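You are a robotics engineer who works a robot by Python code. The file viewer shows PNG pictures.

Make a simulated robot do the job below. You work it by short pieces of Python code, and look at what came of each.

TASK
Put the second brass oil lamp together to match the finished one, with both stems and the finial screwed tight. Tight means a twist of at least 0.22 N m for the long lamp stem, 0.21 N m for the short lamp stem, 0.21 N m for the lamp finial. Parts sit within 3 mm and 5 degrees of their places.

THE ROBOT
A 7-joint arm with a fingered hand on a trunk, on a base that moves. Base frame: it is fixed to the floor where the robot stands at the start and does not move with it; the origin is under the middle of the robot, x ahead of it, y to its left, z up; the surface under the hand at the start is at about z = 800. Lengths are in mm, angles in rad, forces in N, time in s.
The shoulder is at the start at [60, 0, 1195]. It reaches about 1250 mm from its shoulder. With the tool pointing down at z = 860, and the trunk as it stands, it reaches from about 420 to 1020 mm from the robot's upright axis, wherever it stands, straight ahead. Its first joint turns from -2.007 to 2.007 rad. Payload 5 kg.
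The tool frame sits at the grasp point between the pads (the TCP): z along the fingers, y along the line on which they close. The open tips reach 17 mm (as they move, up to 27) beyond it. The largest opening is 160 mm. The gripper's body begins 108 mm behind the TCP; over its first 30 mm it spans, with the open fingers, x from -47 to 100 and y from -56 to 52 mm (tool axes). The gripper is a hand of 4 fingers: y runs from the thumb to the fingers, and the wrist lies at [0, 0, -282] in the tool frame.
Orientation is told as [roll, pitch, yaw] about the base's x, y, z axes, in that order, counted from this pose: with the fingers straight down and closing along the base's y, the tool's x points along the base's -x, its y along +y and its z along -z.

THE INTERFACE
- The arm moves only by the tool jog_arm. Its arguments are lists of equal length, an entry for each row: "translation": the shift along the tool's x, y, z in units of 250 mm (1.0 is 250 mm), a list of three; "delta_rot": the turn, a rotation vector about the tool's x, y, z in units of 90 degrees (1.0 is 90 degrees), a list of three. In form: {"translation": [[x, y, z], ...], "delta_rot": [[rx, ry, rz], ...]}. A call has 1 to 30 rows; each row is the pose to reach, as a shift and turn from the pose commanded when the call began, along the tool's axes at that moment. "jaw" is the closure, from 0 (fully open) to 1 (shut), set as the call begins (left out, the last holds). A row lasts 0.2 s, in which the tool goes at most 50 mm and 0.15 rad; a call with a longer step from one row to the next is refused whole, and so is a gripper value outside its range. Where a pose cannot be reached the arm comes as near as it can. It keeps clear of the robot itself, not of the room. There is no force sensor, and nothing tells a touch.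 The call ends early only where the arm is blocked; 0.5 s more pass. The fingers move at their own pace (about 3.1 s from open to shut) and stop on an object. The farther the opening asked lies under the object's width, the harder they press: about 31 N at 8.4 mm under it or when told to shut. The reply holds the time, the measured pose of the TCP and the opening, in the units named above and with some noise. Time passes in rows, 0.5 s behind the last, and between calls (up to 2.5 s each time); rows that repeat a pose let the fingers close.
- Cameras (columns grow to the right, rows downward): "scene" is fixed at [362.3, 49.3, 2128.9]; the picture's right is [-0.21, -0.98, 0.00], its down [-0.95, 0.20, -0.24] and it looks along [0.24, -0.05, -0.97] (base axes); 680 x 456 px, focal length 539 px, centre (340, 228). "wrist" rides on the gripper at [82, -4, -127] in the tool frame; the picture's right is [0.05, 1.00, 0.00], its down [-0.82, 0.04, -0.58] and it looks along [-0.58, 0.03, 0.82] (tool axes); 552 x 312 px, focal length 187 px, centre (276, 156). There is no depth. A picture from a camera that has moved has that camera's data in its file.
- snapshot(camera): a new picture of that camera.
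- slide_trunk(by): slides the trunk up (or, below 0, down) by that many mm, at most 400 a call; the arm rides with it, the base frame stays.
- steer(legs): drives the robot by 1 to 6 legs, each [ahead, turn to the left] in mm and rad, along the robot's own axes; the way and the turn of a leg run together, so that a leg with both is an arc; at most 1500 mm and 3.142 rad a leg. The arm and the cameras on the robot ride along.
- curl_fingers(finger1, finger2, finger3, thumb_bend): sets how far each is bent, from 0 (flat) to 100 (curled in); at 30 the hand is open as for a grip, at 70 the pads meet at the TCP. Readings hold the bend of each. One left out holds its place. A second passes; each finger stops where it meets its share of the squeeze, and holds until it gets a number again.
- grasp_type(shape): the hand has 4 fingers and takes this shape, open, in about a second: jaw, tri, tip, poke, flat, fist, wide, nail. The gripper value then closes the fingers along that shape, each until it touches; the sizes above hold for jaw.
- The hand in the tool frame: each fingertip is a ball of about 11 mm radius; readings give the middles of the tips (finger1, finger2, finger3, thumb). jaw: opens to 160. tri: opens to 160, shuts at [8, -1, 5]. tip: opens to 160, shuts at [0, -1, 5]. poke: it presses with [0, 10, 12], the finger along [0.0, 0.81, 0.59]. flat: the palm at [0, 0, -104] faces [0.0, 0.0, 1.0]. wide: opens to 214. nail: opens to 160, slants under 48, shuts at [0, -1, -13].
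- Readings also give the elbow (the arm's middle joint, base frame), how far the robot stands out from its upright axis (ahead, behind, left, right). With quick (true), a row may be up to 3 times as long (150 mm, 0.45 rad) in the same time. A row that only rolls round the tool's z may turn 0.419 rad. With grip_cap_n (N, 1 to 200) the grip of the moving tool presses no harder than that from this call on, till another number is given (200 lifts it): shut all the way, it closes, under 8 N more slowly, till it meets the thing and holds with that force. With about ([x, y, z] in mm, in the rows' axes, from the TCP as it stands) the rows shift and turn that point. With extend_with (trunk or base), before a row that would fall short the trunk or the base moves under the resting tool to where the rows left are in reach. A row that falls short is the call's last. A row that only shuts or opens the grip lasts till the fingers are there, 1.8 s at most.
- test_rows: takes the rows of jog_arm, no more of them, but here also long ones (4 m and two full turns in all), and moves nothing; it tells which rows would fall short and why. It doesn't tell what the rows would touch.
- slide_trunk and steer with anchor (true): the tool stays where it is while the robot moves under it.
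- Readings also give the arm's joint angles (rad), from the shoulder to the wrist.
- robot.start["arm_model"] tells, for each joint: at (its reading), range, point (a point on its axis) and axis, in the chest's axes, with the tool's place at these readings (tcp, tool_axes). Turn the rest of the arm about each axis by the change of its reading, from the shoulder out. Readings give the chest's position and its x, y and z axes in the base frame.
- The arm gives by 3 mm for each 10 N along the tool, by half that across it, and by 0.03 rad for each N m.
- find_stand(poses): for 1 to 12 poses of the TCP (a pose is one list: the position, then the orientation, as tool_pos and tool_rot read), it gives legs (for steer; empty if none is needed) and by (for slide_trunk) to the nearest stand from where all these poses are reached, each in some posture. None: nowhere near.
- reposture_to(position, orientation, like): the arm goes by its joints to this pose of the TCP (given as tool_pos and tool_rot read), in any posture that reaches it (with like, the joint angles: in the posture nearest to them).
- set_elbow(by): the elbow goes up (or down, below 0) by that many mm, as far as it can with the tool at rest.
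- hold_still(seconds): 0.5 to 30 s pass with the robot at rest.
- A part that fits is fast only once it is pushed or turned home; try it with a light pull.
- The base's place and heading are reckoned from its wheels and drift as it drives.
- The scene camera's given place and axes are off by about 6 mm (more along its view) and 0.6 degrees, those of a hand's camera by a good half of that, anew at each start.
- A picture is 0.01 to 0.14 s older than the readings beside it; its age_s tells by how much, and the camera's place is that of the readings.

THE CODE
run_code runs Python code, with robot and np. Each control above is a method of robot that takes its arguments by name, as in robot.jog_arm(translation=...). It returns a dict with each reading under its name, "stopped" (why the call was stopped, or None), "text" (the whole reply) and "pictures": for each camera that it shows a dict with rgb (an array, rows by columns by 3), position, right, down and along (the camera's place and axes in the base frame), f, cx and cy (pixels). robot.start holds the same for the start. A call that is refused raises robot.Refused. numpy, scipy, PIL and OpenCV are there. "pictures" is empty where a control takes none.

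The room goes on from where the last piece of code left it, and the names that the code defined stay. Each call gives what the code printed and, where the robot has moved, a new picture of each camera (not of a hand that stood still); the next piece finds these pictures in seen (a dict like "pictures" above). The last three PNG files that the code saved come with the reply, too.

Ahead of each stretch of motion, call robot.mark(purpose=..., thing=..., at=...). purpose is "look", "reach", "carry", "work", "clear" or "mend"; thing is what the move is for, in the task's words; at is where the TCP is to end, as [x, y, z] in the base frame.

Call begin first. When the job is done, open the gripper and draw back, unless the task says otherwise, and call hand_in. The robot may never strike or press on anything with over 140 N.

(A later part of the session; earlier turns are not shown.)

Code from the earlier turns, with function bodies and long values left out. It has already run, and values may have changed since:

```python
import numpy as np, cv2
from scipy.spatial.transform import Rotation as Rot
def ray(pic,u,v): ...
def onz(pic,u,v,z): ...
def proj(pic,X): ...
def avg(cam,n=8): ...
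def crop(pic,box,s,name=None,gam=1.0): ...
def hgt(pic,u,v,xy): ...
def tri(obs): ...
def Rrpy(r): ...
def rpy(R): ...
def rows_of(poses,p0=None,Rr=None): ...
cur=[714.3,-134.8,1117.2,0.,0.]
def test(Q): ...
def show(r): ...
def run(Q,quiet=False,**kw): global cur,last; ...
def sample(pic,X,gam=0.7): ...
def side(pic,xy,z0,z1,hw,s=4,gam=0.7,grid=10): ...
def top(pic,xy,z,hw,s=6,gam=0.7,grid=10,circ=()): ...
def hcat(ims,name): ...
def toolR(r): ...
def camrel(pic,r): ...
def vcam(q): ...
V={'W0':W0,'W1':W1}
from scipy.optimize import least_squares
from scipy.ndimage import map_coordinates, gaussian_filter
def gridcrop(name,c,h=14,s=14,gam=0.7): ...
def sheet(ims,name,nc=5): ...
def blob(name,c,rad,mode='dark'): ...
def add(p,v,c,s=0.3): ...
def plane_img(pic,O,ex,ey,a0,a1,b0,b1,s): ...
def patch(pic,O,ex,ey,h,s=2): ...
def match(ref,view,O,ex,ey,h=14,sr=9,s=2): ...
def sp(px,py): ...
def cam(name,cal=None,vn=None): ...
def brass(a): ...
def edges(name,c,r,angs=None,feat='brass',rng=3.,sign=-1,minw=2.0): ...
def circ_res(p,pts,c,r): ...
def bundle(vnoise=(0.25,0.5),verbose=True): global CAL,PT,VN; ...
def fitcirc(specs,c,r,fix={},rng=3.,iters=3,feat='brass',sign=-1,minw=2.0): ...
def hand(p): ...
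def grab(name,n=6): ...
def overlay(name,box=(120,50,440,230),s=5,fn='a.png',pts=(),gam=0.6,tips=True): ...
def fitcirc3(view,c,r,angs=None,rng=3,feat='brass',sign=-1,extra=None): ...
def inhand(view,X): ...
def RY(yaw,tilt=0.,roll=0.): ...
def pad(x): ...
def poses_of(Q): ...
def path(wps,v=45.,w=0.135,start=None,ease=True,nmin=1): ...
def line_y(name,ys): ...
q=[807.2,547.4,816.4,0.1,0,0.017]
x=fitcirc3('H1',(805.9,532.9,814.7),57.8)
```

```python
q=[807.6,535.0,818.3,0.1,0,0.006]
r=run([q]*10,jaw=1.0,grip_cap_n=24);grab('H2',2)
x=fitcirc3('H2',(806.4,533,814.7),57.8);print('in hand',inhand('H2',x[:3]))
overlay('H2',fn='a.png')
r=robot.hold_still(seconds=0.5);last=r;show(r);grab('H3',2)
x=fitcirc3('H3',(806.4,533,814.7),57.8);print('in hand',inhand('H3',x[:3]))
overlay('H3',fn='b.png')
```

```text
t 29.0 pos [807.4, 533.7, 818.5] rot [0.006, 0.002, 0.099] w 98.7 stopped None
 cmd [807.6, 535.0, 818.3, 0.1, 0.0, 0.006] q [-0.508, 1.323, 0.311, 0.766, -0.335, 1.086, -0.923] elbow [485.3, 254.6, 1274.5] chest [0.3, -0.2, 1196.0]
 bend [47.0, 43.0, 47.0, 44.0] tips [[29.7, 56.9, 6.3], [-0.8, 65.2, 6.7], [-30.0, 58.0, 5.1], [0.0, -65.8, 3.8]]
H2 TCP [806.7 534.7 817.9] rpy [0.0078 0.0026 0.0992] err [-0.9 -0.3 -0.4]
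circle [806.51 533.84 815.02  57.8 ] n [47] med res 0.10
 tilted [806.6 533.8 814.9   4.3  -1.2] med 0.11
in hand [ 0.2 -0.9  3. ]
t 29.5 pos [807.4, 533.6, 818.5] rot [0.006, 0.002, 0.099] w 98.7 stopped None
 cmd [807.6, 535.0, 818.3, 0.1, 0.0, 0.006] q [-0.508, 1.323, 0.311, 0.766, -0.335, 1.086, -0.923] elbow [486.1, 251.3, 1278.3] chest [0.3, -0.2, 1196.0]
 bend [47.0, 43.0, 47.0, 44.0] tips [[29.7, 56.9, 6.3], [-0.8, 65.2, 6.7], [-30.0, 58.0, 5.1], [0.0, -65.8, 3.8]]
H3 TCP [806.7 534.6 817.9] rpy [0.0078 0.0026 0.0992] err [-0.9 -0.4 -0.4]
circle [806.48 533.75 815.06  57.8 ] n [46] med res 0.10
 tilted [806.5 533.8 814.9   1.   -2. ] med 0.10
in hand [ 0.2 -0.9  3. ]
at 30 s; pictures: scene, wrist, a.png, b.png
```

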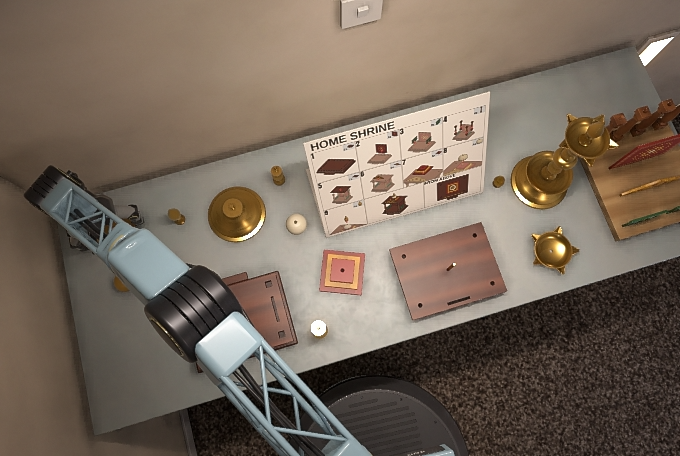

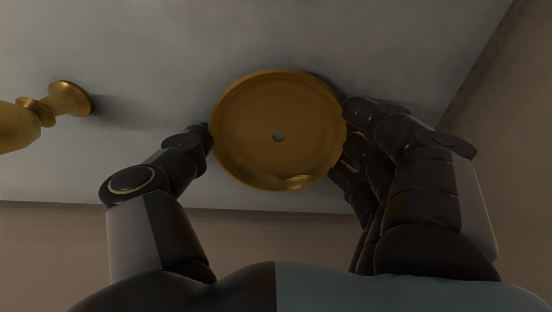

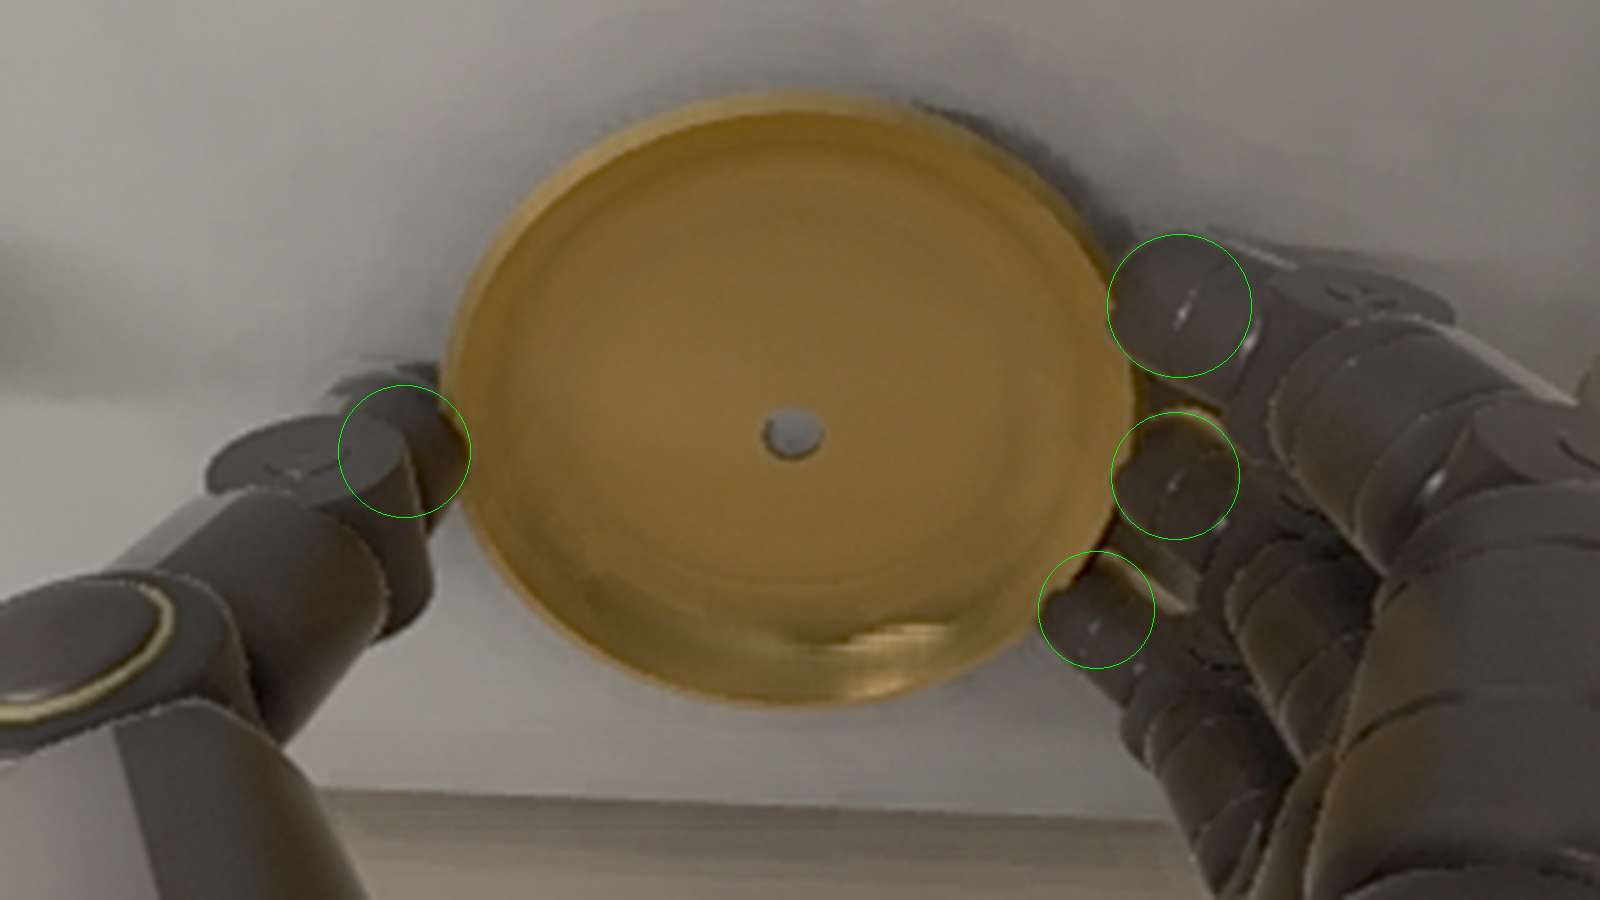

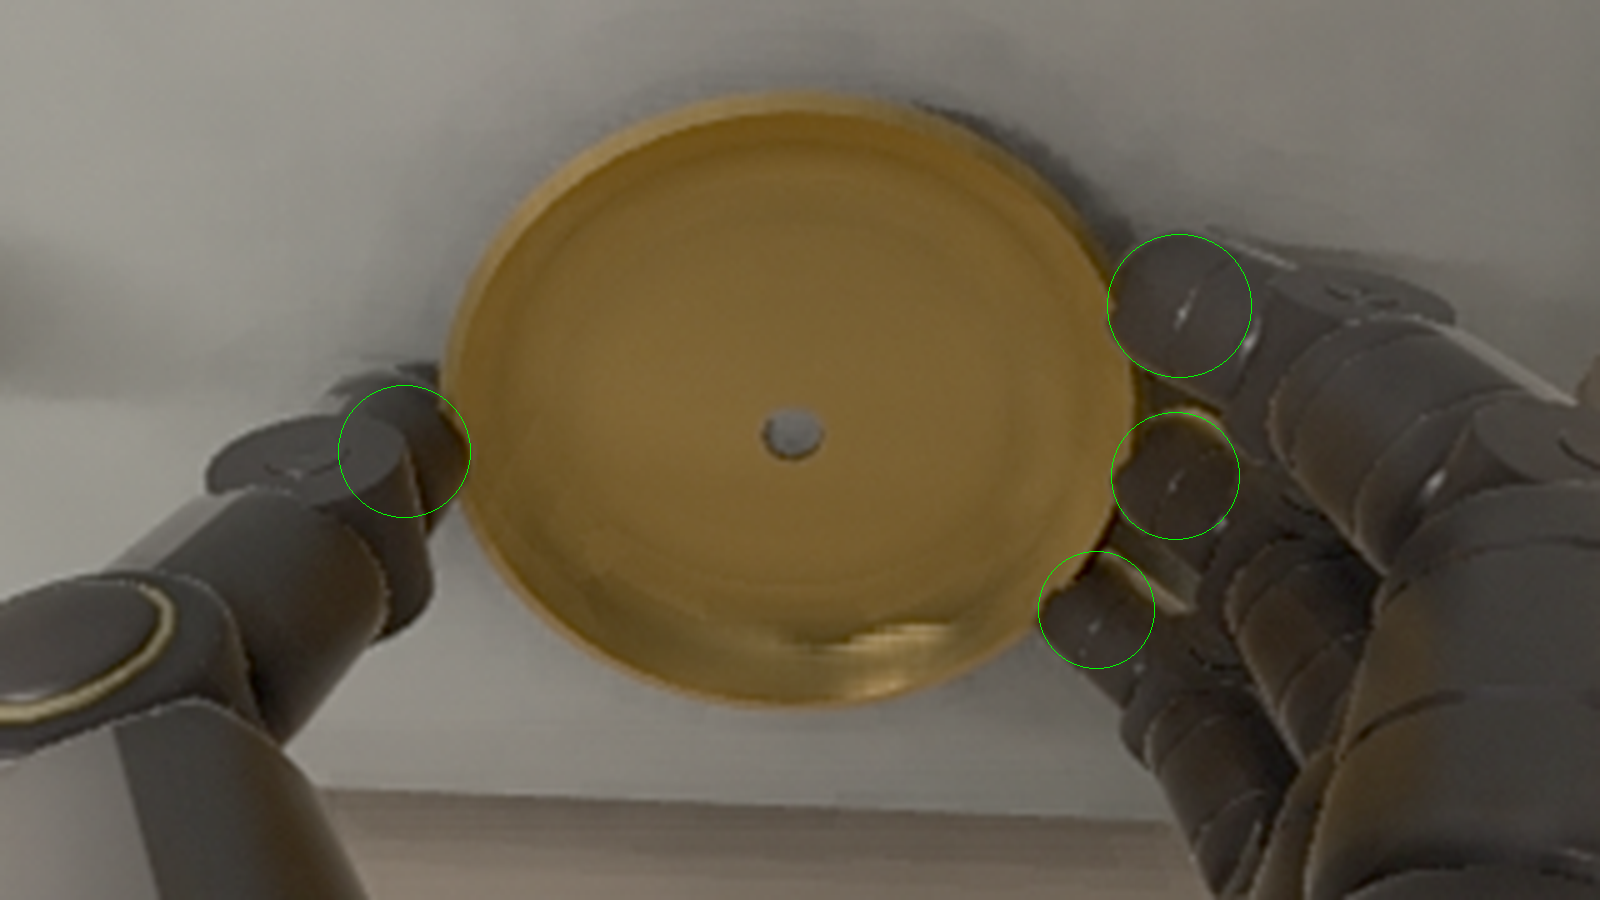

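```python
robot.mark(purpose="carry",thing="lamp drip dish",at=[779,223,878])
r=run([[807.6,535.0,z,0.1,0,0.006] for z in (819.5,821,823,825)]);grab('H4',2)
x=fitcirc3('H4',(806.4,533.8,820),57.8);print('in hand',inhand('H4',x[:3]))
overlay('H4',fn='a.png')
```

```text
t 30.6 pos [807.6, 534.5, 822.4] rot [0.005, 0.001, 0.099] w 98.2 stopped None
 cmd [807.6, 535.0, 825.0, 0.1, 0.0, 0.006] q [-0.508, 1.318, 0.311, 0.766, -0.335, 1.091, -0.923] elbow [486.3, 251.0, 1280.7] chest [1.0, -0.1, 1195.2]
 bend [47.0, 43.0, 47.0, 44.0] tips [[29.7, 56.9, 6.3], [-0.6, 63.9, 6.8], [-29.9, 56.8, 6.0], [0.0, -66.9, 3.9]]
H4 TCP [806.8 534.7 822.8] rpy [0.0033 0.     0.1003] err [-0.8 -0.3 -2.2]
circle [806.59 533.62 820.15  57.8 ] n [47] med res 0.11
 tilted [806.7 533.5 819.9   4.7  -3.9] med 0.13
in hand [ 0.3 -1.1  2.9]
at 31 s; pictures: scene, wrist, a.png
```

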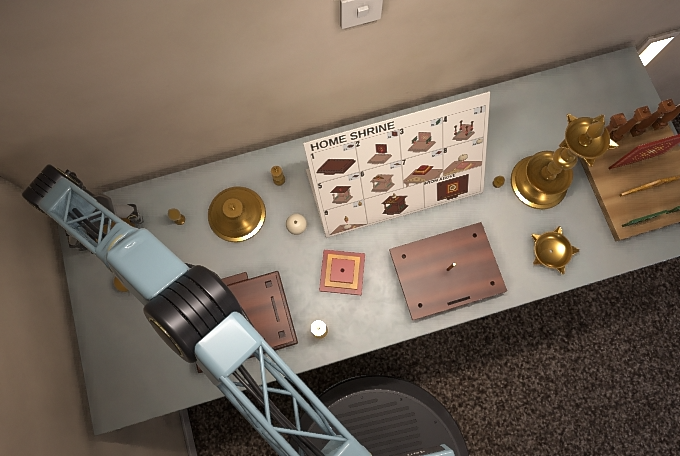

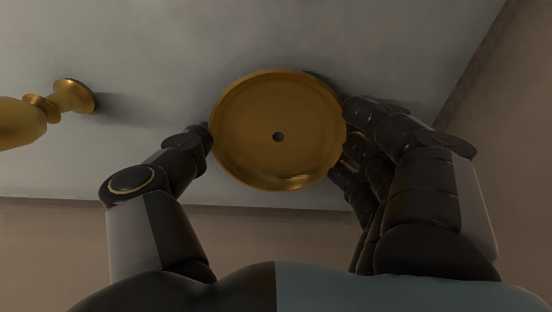

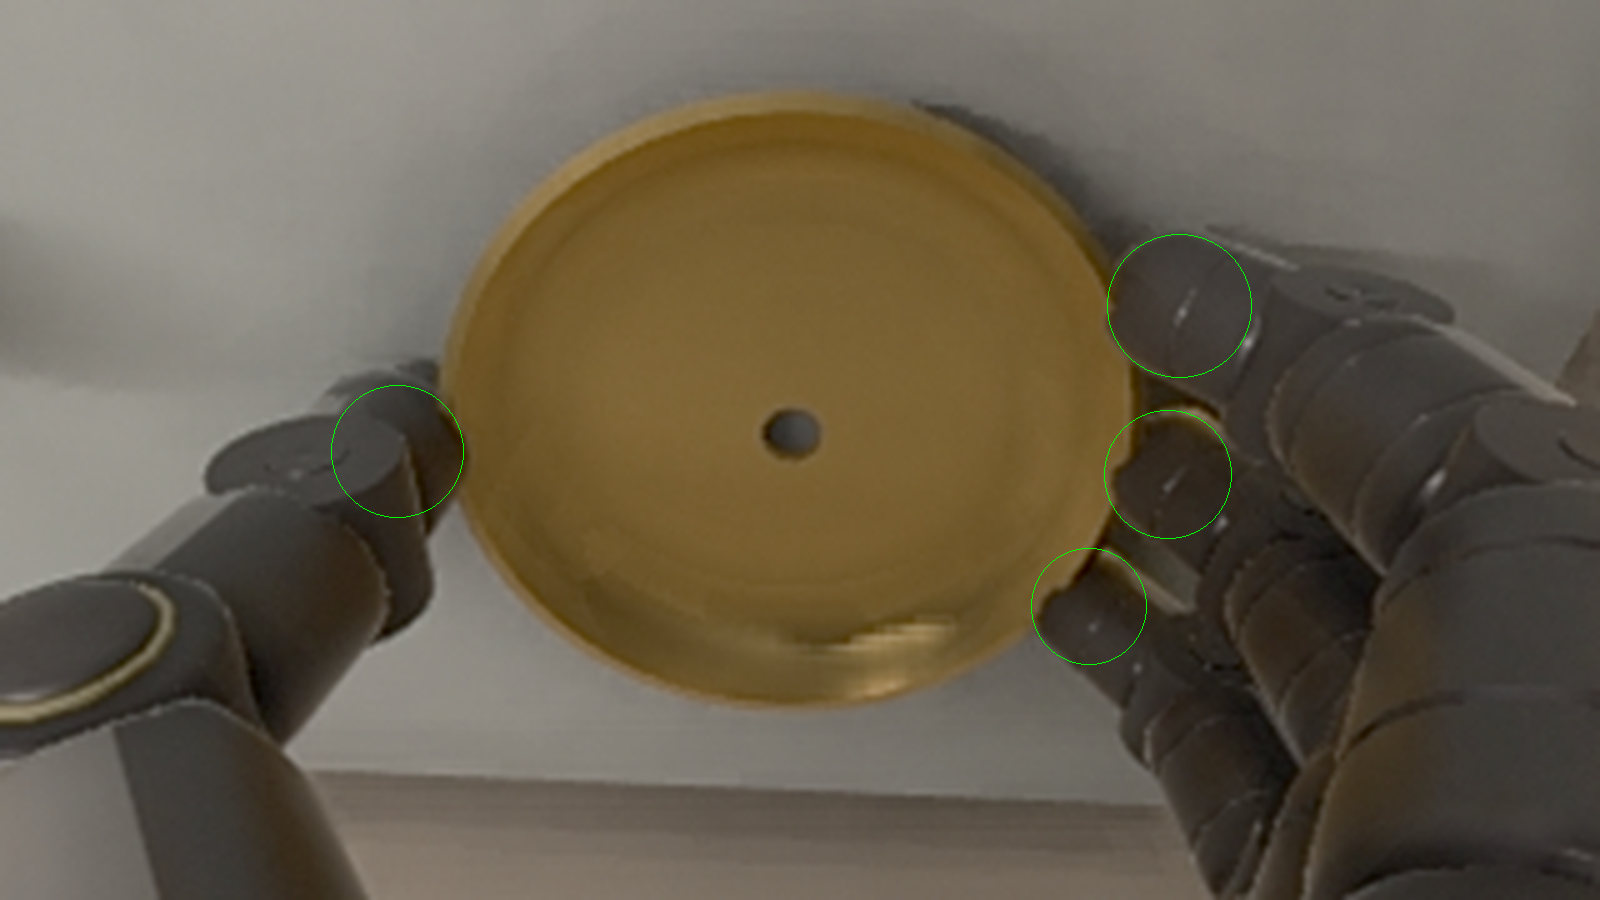

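```python
HD=inhand('H4',x[:3])
Q=path([(803,528,880,0.1,0,0.006),(795,480,932,0.1,0,0.006),(784,290,934,0.1,0,0.006),(780,236,922,0.1,0,0.006),(779.5,225.5,896,0.1,0,0.006)],v=36)
print(np.round(Q[:,:3]))
r=run(Q);grab('I1',4)
tp,R=hand('I1');x=fitcirc3('I1',tp+R@HD,57.8);print('in hand',inhand('I1',x[:3]))
b=fitcirc([('I1',np.arange(135,236,3))],(779.2,223.2,809.5),72.2,fix={2:809.5,3:72.2})
b0=fitcirc([('B',np.arange(135,236,3))],(779.2,223.2,809.5),72.2,fix={2:809.5,3:72.2})
overlay('I1',box=(120,20,440,220),fn='a.png',pts=[(779.2,223.2,872)])
```

```text
[[806. 534. 844.]
 [803. 529. 878.]
 [800. 513. 908.]
 [796. 488. 930.]
 [793. 453. 933.]
 [791. 419. 933.]
 [789. 385. 934.]
 [787. 350. 934.]
 [786. 316. 934.]
 [783. 281. 934.]
 [781. 248. 927.]
 [780. 229. 909.]
 [780. 226. 896.]]
t 33.5 pos [779.7, 224.1, 894.5] rot [0.005, 0.003, 0.099] w 97.9 stopped None
 cmd [779.5, 225.5, 896.0, 0.1, 0.0, 0.006] q [-0.094, 0.892, 0.312, 1.525, -0.339, 0.778, -1.131] elbow [469.0, 52.9, 1477.3] chest [1.1, -0.4, 1195.2]
 bend [47.0, 43.0, 47.0, 44.0] tips [[30.5, 55.2, 6.2], [-0.6, 63.9, 6.8], [-29.9, 56.8, 6.0], [0.0, -66.9, 3.9]]
I1 TCP [779.6 224.8 895.7] rpy [0.0054 0.0014 0.0989] err [ 0.1 -0.7 -0.3]
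circle [779.47 223.83 893.08  57.8 ] n [41] med res 0.13
 tilted [779.7 223.6 892.3   5.3 -14.9] med 0.10
in hand [ 0.  -1.2  3.4]
circle [779.24 223.17 809.5   72.2 ] n [34] med res 0.38
circle [777.64 222.32 809.5   72.2 ] n [32] med res 0.34
at 34 s; pictures: scene, wrist, a.png
```

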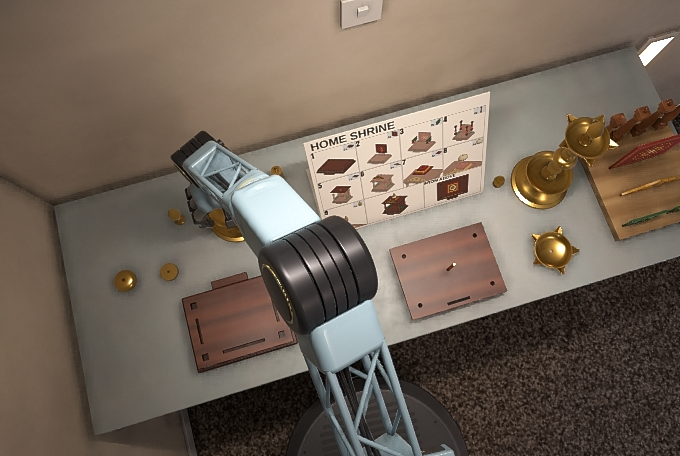

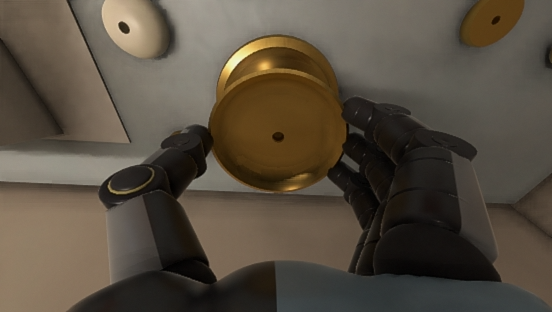

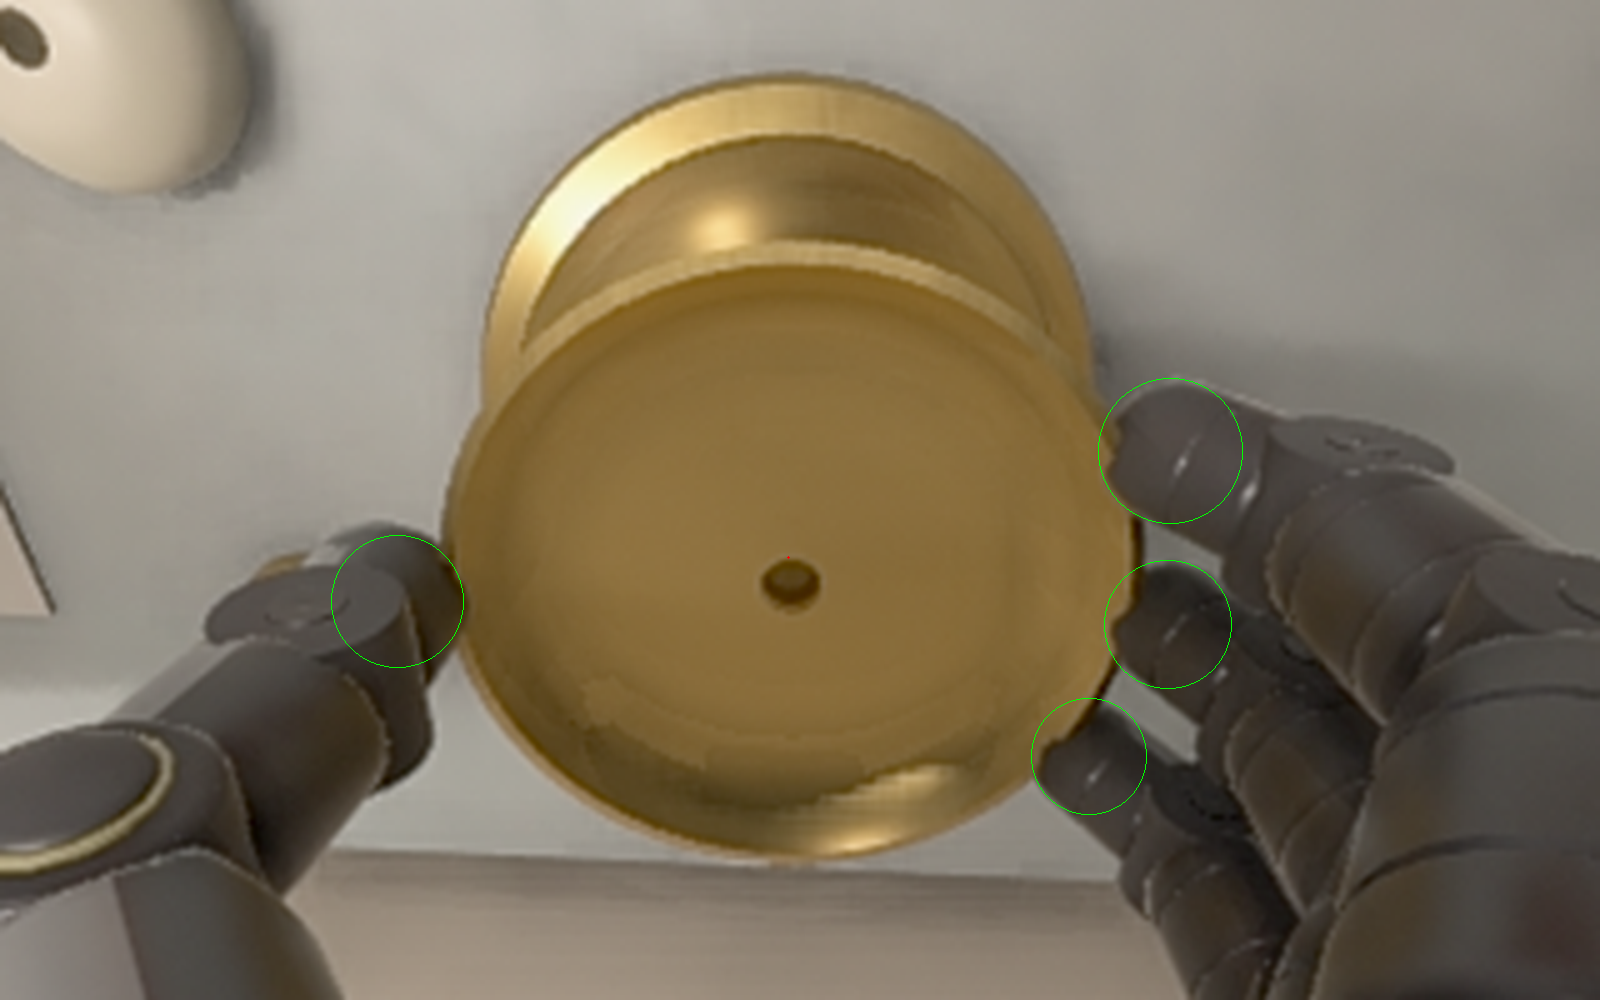

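```python
def brass(a):
    a=gaussian_filter(a.astype(float),(0.5,0.5,0));return 200*(a[...,0]-a[...,2])/(a[...,0]+a[...,2]+20)
for v,an in (('I1',np.arange(125,246,3)),('B',np.arange(125,246,3)),('B',None),('A',np.arange(150,310,4))):
    print(v,end=' ');fitcirc([(v,an)],(779.2,223.2,809.5),72.2,fix={2:809.5,3:72.2})
print('inner ring')
xi=fitcirc([('B',np.arange(110,290,4)),('A',np.arange(170,290,4)),('S0',np.arange(170,270,4))],(779.2,223.2,814),64,fix={0:779.2,1:223.2},feat='lum',sign=1)
for v,an in (('I1',np.arange(135,240,3)),('B',np.arange(135,240,3))):
    print(v,end=' ');fitcirc([(v,an)],xi[:3],xi[3],fix={2:xi[2],3:xi[3]},feat='lum',sign=1)
c=cam('I1')
for n,rad in(('dome',9),('disc',8)):
    uv=blob('I1',proj(c,PT[n]),rad);print(n,uv,proj(c,PT[n]),onz(c,*uv,PT[n][2])-PT[n]);add(n,'I1',uv,0.25)
hcat([top(cam('I1'),(779.2,223.2),812,85,5,circ=[72.2,64]),top(cam('B'),(779.2,223.2),812,85,5,circ=[72.2,64])],'a.png')
hcat([top(cam('I1'),(779.2,223.2),880,15,20,circ=[5.5],grid=5,gam=.5),top(cam('I1'),(779.2,223.2),872,15,20,circ=[4.5],grid=5,gam=.4),top(cam('B'),(779.2,223.2),872,15,20,circ=[4.5],grid=5)],'b.png')
```

```text
I1 circle [778.81 222.91 809.5   72.2 ] n [41] med res 0.10
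B circle [777.76 222.38 809.5   72.2 ] n [41] med res 0.17
B circle [778.05 223.   809.5   72.2 ] n [60] med res 0.31
A circle [777.45 222.09 809.5   72.2 ] n [40] med res 0.09
inner ring
circle [779.2  223.2  814.01  63.43] n [30, 30, 25] med res 0.18
I1 circle [779.48 223.9  814.01  63.43] n [35] med res 0.10
B circle [779.24 223.45 814.01  63.43] n [29] med res 0.09
dome [123.6  27.3] [122.3  26.8] [0.2 1.  0. ]
disc [495.4  19.8] [496.3  19.6] [ 0.2 -0.7  0. ]
at 34 s; pictures: a.png, b.png
```

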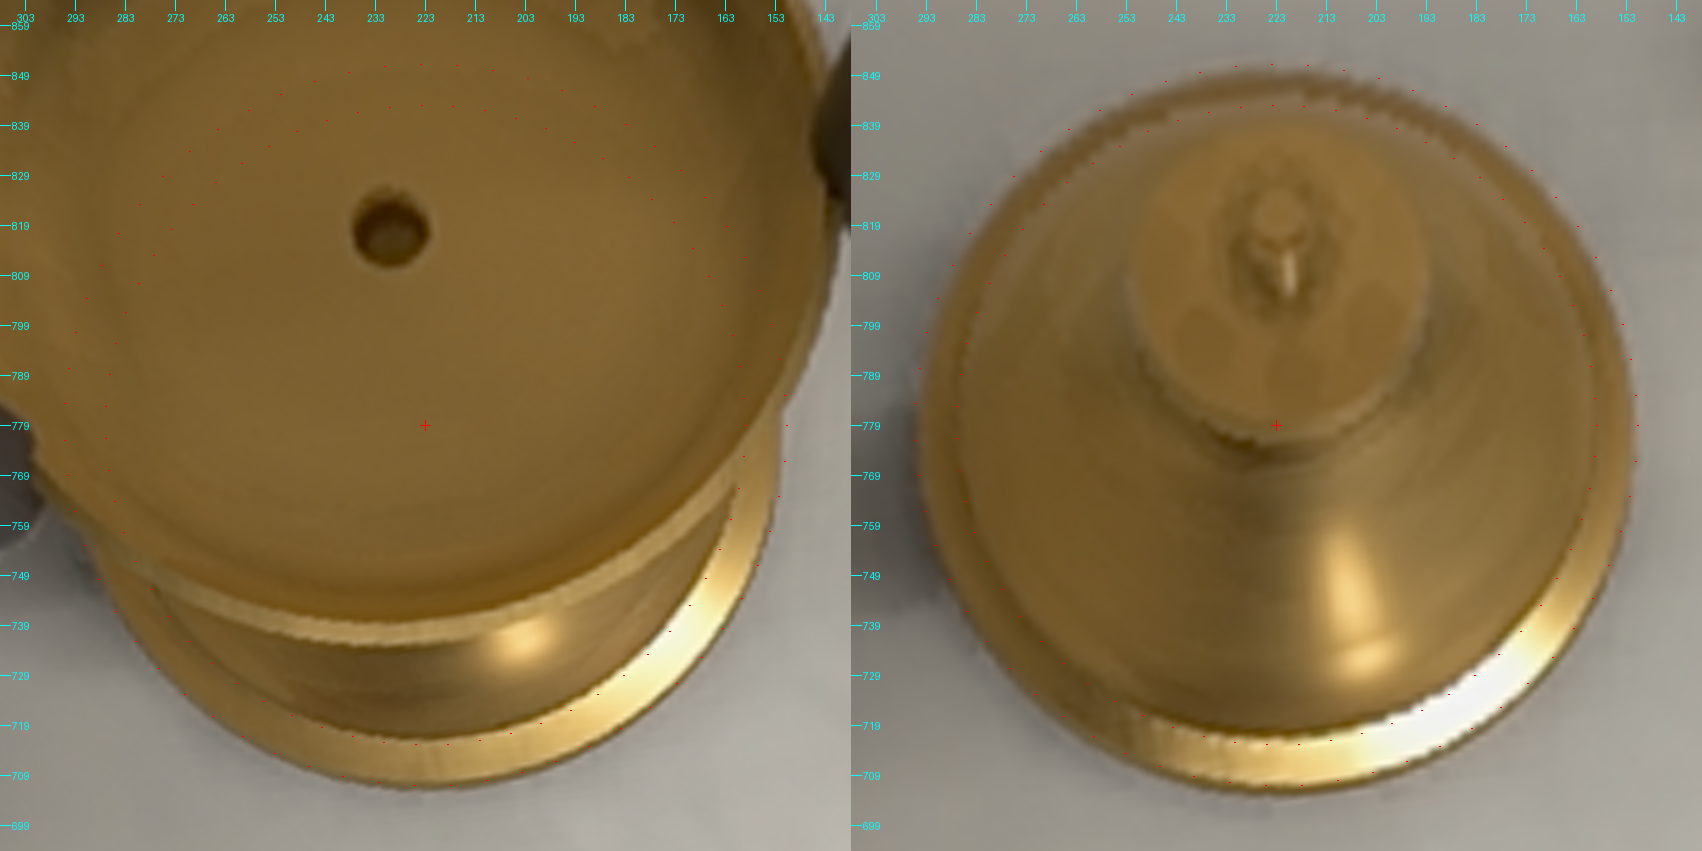

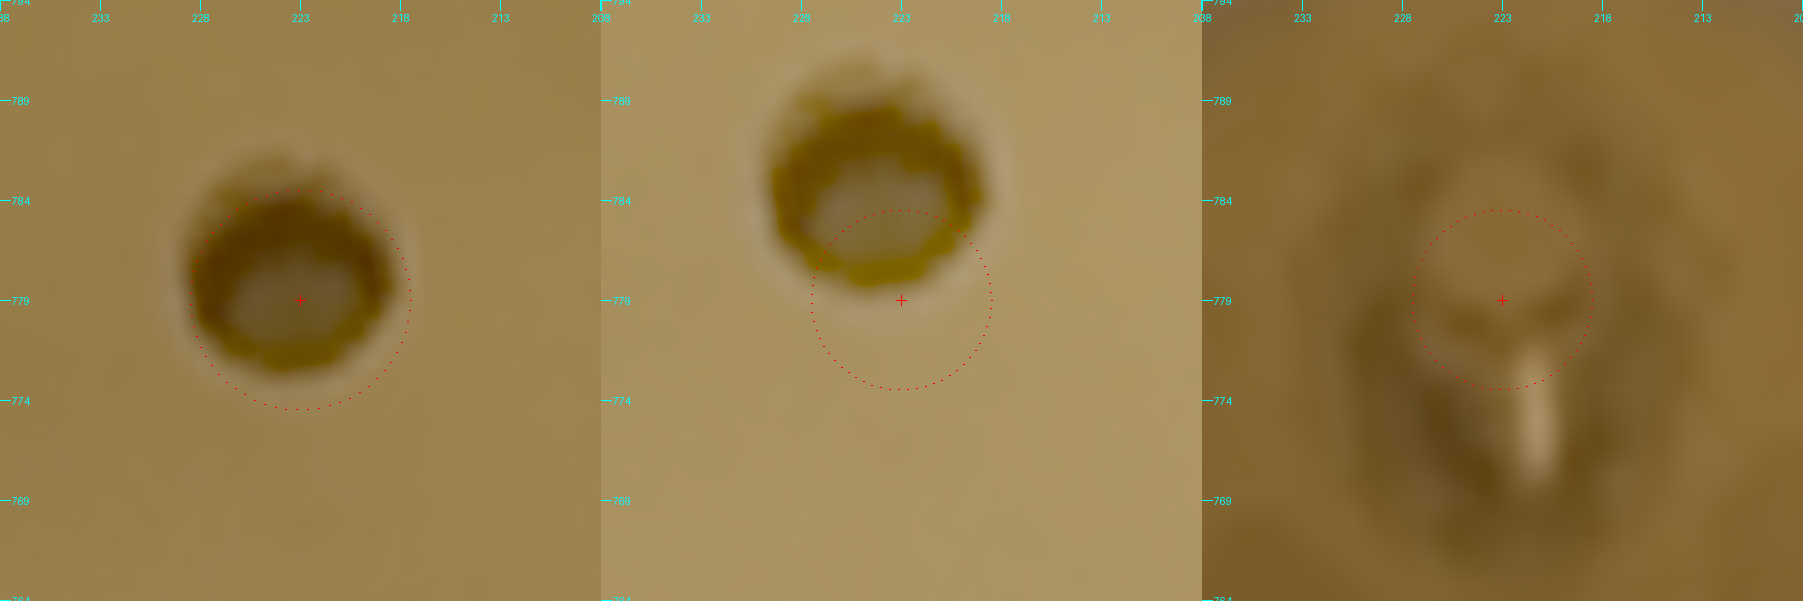

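```python
r=run([[778.9,225.5,z,0.1,0,0.006] for z in (895,893,890.5,888)]);grab('I2',3)
tp,R=hand('I2');x=fitcirc3('I2',tp+R@HD,57.8,np.r_[np.arange(-70,60,4),np.arange(255,275,4)]);print('in hand',inhand('I2',x[:3]))
print('hole px',blob('I1',(278,136),8),blob('I2',(278,136),8))
hcat([crop(V[k],(258,116,298,156),16,None,0.5) for k in('I1','I2')],'a.png')
```

```text
t 34.8 pos [777.8, 224.6, 887.5] rot [0.004, 0.003, 0.099] w 85.9 stopped None
 cmd [778.9, 225.5, 888.0, 0.1, 0.0, 0.006] q [-0.099, 0.901, 0.307, 1.529, -0.342, 0.764, -1.124] elbow [473.0, 53.2, 1472.3] chest [1.0, -0.5, 1195.2]
 bend [52.0, 47.0, 52.0, 48.0] tips [[30.4, 45.5, 6.3], [0.4, 56.5, 6.3], [-29.8, 47.7, 5.2], [0.6, -59.8, 5.5]]
I2 TCP [778.3 225.1 887.5] rpy [0.0024 0.0032 0.0993] err [-0.6 -0.4 -0.5]
circle [770.   224.39 890.47  57.8 ] n [15] med res 0.43
 tilted [779.1 224.  885.3   9.5  66. ] med 0.91
in hand [-0.7 -1.2  2.2]
hole px [277.8 136.4] [274.8 131.6]
at 35 s; pictures: scene, wrist, a.png
```

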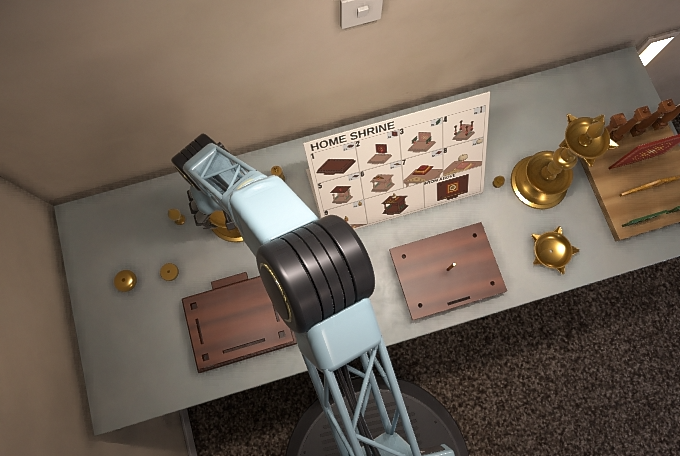

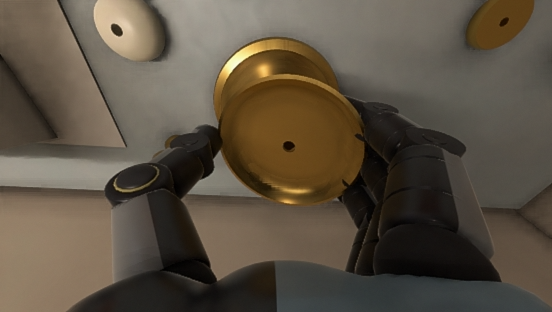

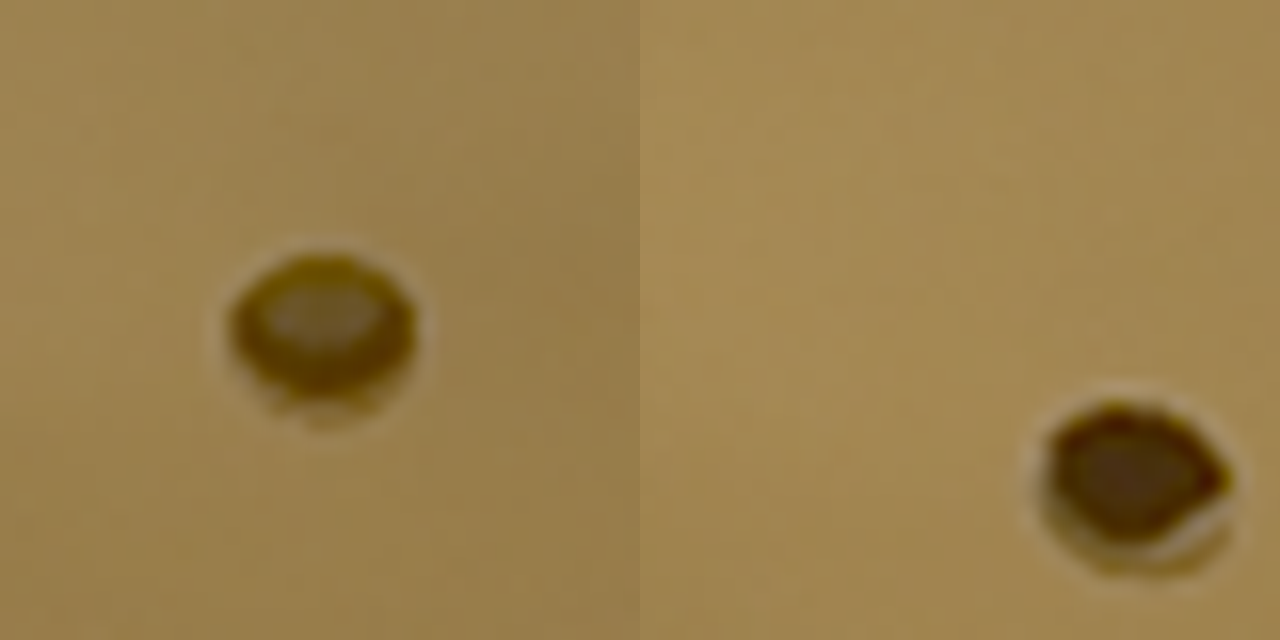

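```python
W=avg('wrist',1);V['I3']=W;V['I3']['r']=V['I2']['r'];print(hand('I3'))
print(robot.test_rows(translation=[[0,0,0]],delta_rot=[[0,0,0]])['text'])
overlay('I2',box=(140,20,420,230),s=5,fn='a.png',tips=True)
overlay('I3',box=(140,20,420,230),s=5,fn='b.png',tips=False)
S=avg('scene',2);crop(S,(170,170,290,260),9,'c.png',0.8)
```

```text
(array([778.3, 225.1, 887.5]), array([[-1. , -0.1, -0. ],
       [-0.1,  1. ,  0. ],
       [ 0. ,  0. , -1. ]]))
every row is in reach
fingertips at the last pose, as now bent (base frame): [[744.0, 268.0, 882.0], [773.0, 282.0, 882.0], [804.0, 276.0, 883.0], [784.0, 166.0, 882.0]]
at 35 s; pictures: scene, wrist, a.png, b.png, c.png
```

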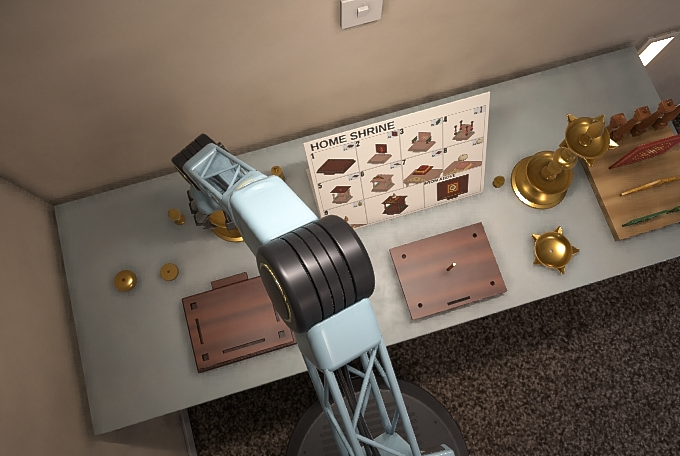

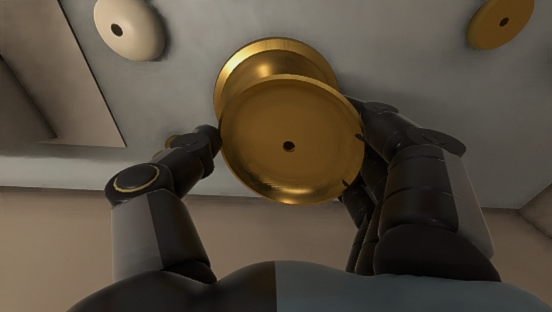

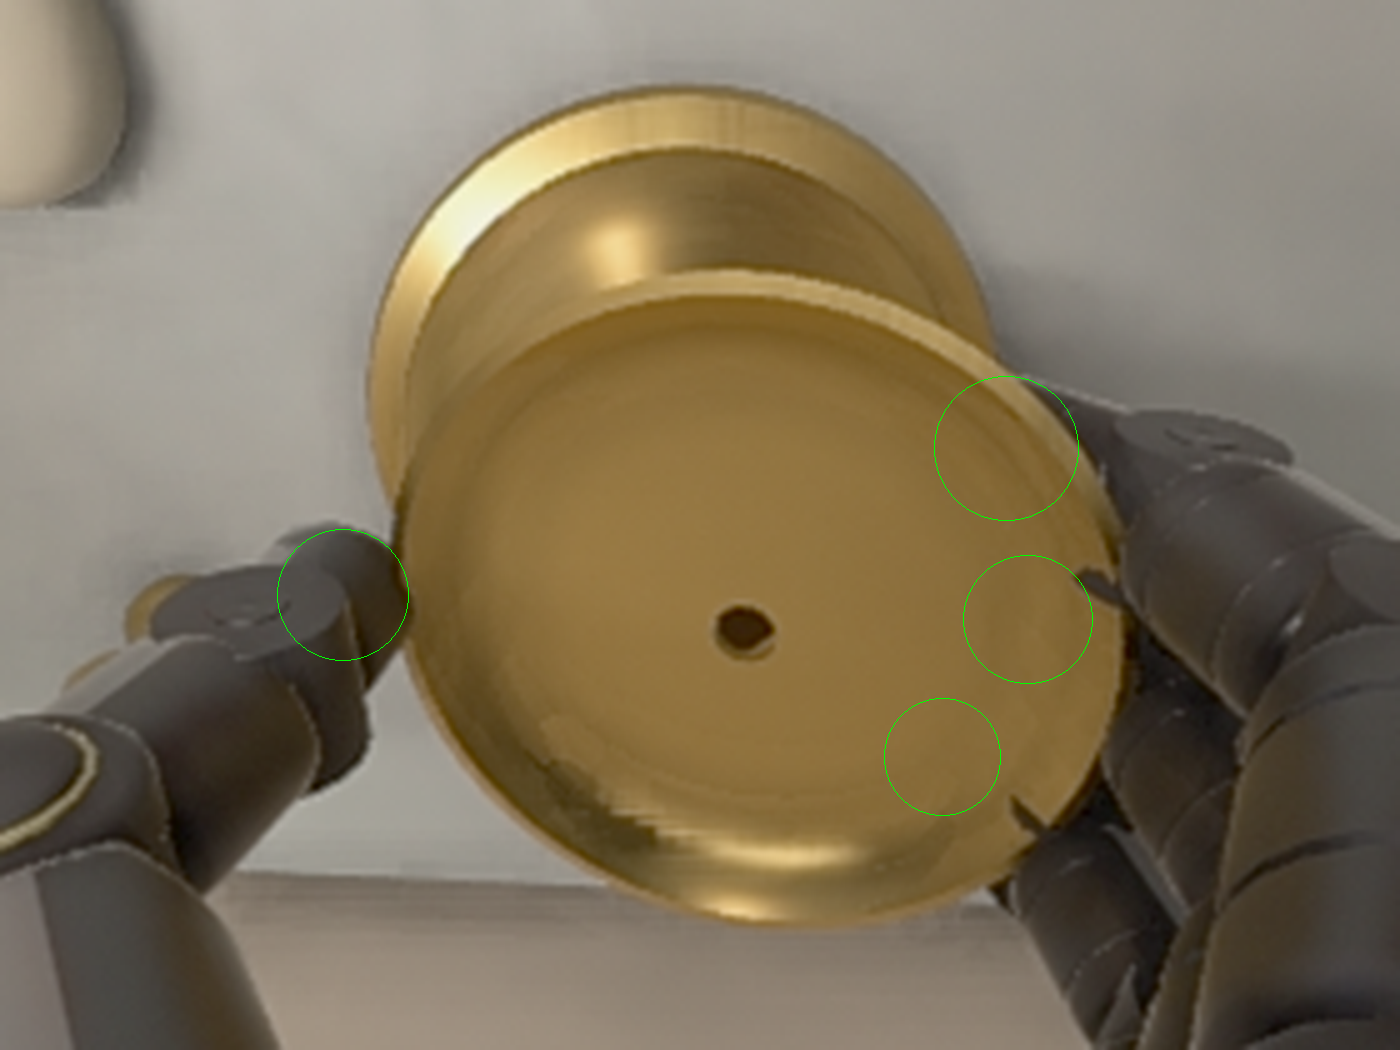

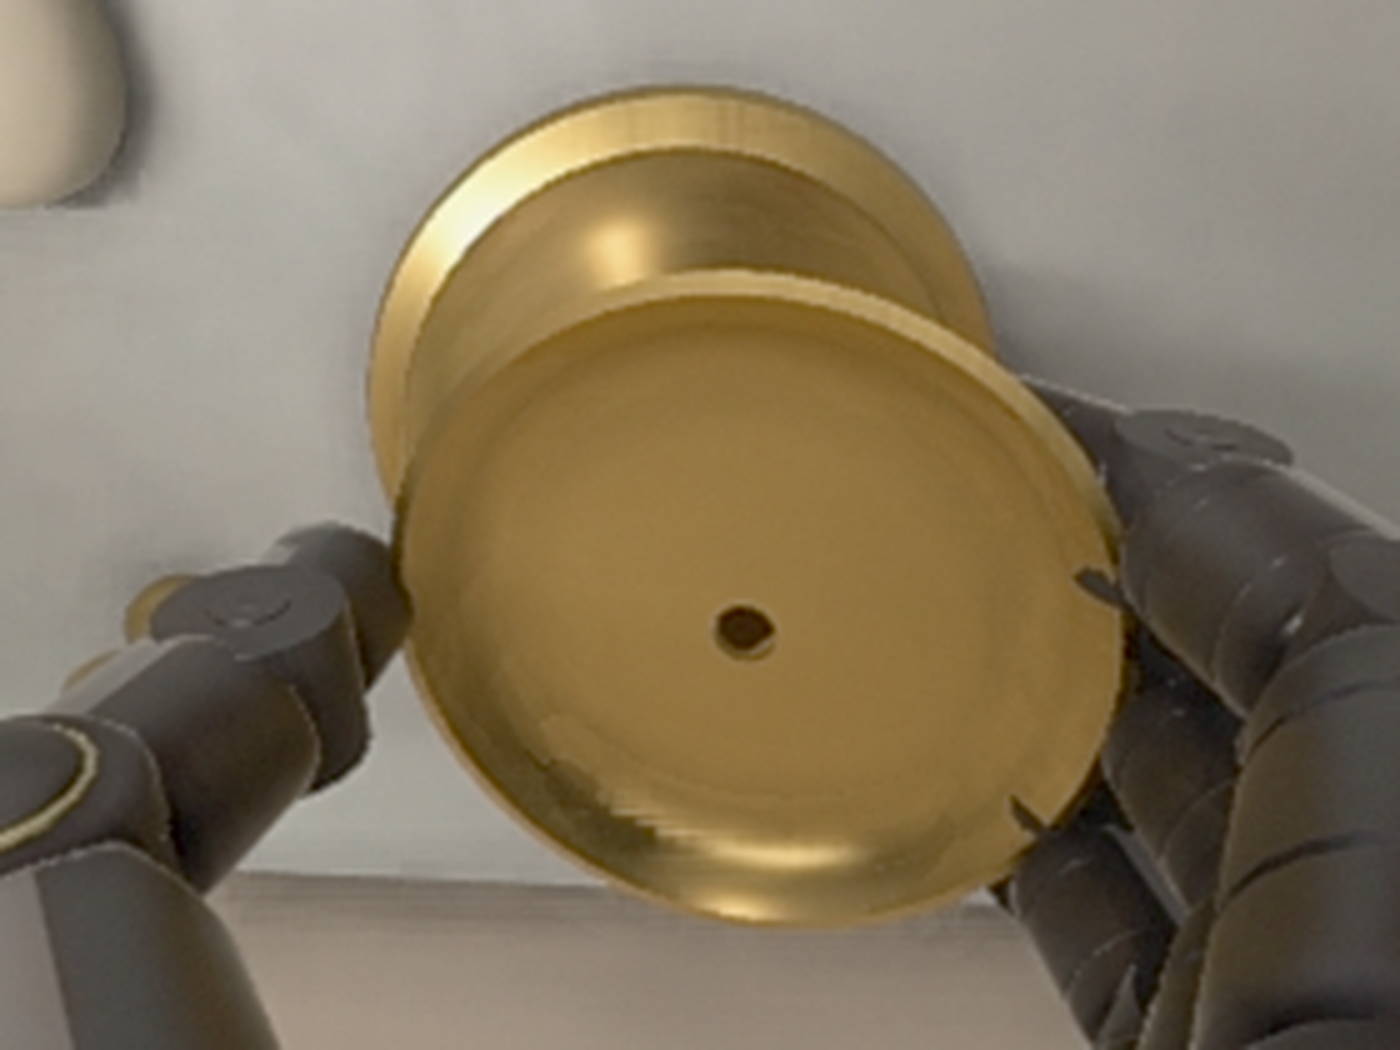

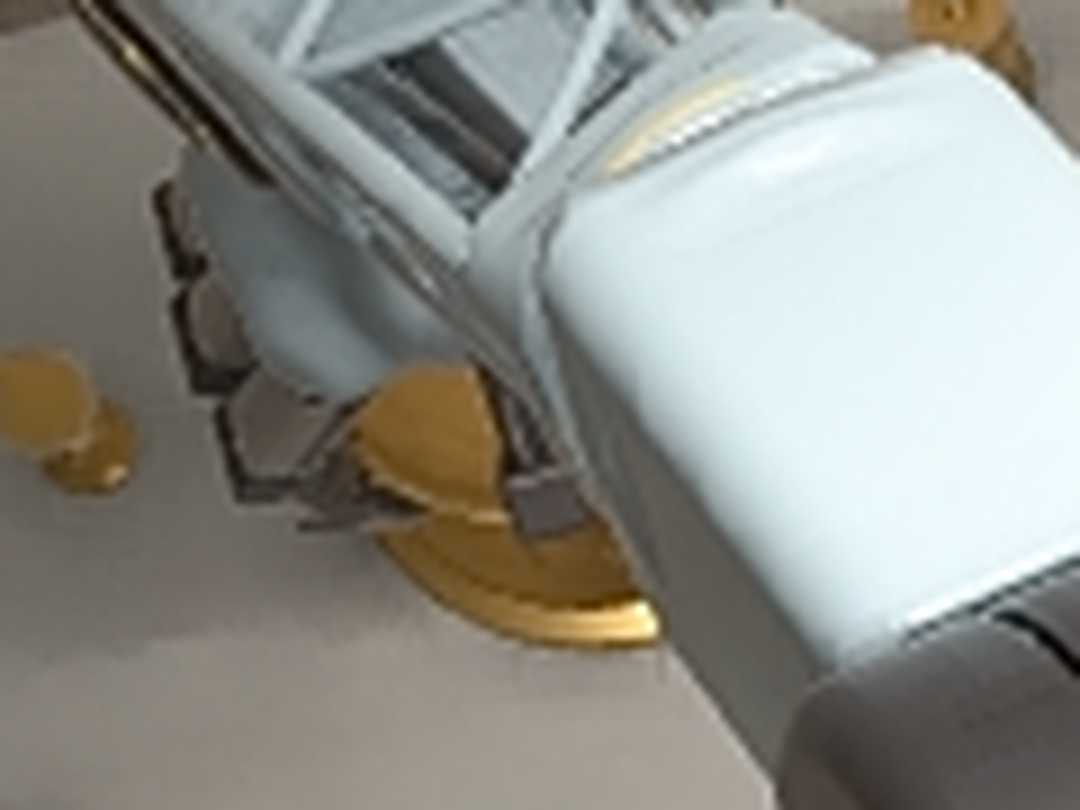

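```python
def tiltcam(p,y):
    Rm=Rot.from_rotvec([y[3]*1e-3,y[4]*1e-3,0]).as_matrix()
    q=dict(p);q['position']=Rm.T@(p['position']-y[:3])
    for k in('right','down','along'):q[k]=Rm.T@p[k]
    return q,Rm
def fit3(view,E,y0,r,fs=0.3):
    p=cam(view)
    s=least_squares(lambda y:circ_res(tiltcam(p,y)[0],E,np.zeros(3),r),np.array(y0,float),loss='cauchy',f_scale=fs)
    print(' tilted',s.x,'n',len(E),'med %.2f'%np.median(np.abs(s.fun)));return s.x
def edges3(view,y,r,angs,feat='brass',sign=-1,rng=2.,minw=2.):
    global cam
    old=cam;q=tiltcam(old(view),y)[0]
    cam=lambda n:q
    try:E=edges(view,np.zeros(3),r,angs,feat,rng,sign,minw)
    finally:cam=old
    return E
pts=np.array([(735,268),(900,298),(1030,385),(1120,530),(1130,700),(1060,825),(950,903),(800,927),(650,903),(520,830),(430,710),(395,530),(450,400),(570,312)])/5+(140,20)-.5
y=fit3('I2',pts,(779,228,895,200,0),57.8,1.0)
E=np.r_[edges3('I2',y,57.8,np.arange(-85,30,4)),edges3('I2',y,57.8,np.arange(130,215,4),'lum',-1),edges3('I2',y,57.8,np.arange(255,270,4))]
y=fit3('I2',E,y,57.8);YD=y
Rm=tiltcam(cam('I2'),y)[1]
hole=y[:3]+Rm@np.array([0,0,-12.5]);print('hole mid',hole,proj(cam('I2'),hole),'bottom',y[:3]+Rm@np.array([0,0,-14]))
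tp,R=hand('I2')
for t in V['I2']['r']['fingertips']:
    X=Rm.T@(tp+R@np.array(t)-y[:3]);print('tip in dish frame r,z',np.hypot(*X[:2]).round(1),X[2].round(1))
t=np.radians(np.arange(0,360,4));overlay('I2',box=(140,20,420,230),s=5,fn='a.png',tips=False,pts=list(y[:3]+(Rm@np.c_[57.8*np.cos(t),57.8*np.sin(t),0*t].T).T)+[hole,(779.2,223.4,877.3)])
fitcirc([('I2',np.arange(150,246,3))],(779.2,223.2,809.5),72.2,fix={2:809.5,3:72.2})
print(blob('I2',(288.5,146),8))
```

```text
tilted [778.5 230.8 896.6 231.6 -14.7] n 14 med 0.38
 tilted [778.2 230.3 898.5 269.1  32.3] n 42 med 0.21
hole mid [777.8 233.6 886.4] [289.5 145.3] bottom [777.7 234.  885. ]
tip in dish frame r,z 46.0 -27.5
tip in dish frame r,z 44.9 -30.3
tip in dish frame r,z 47.1 -26.9
tip in dish frame r,z 67.1 1.3
circle [778.9  222.45 809.5   72.2 ] n [32] med res 0.17
[288.2 145.7]
at 35 s; pictures: a.png
```

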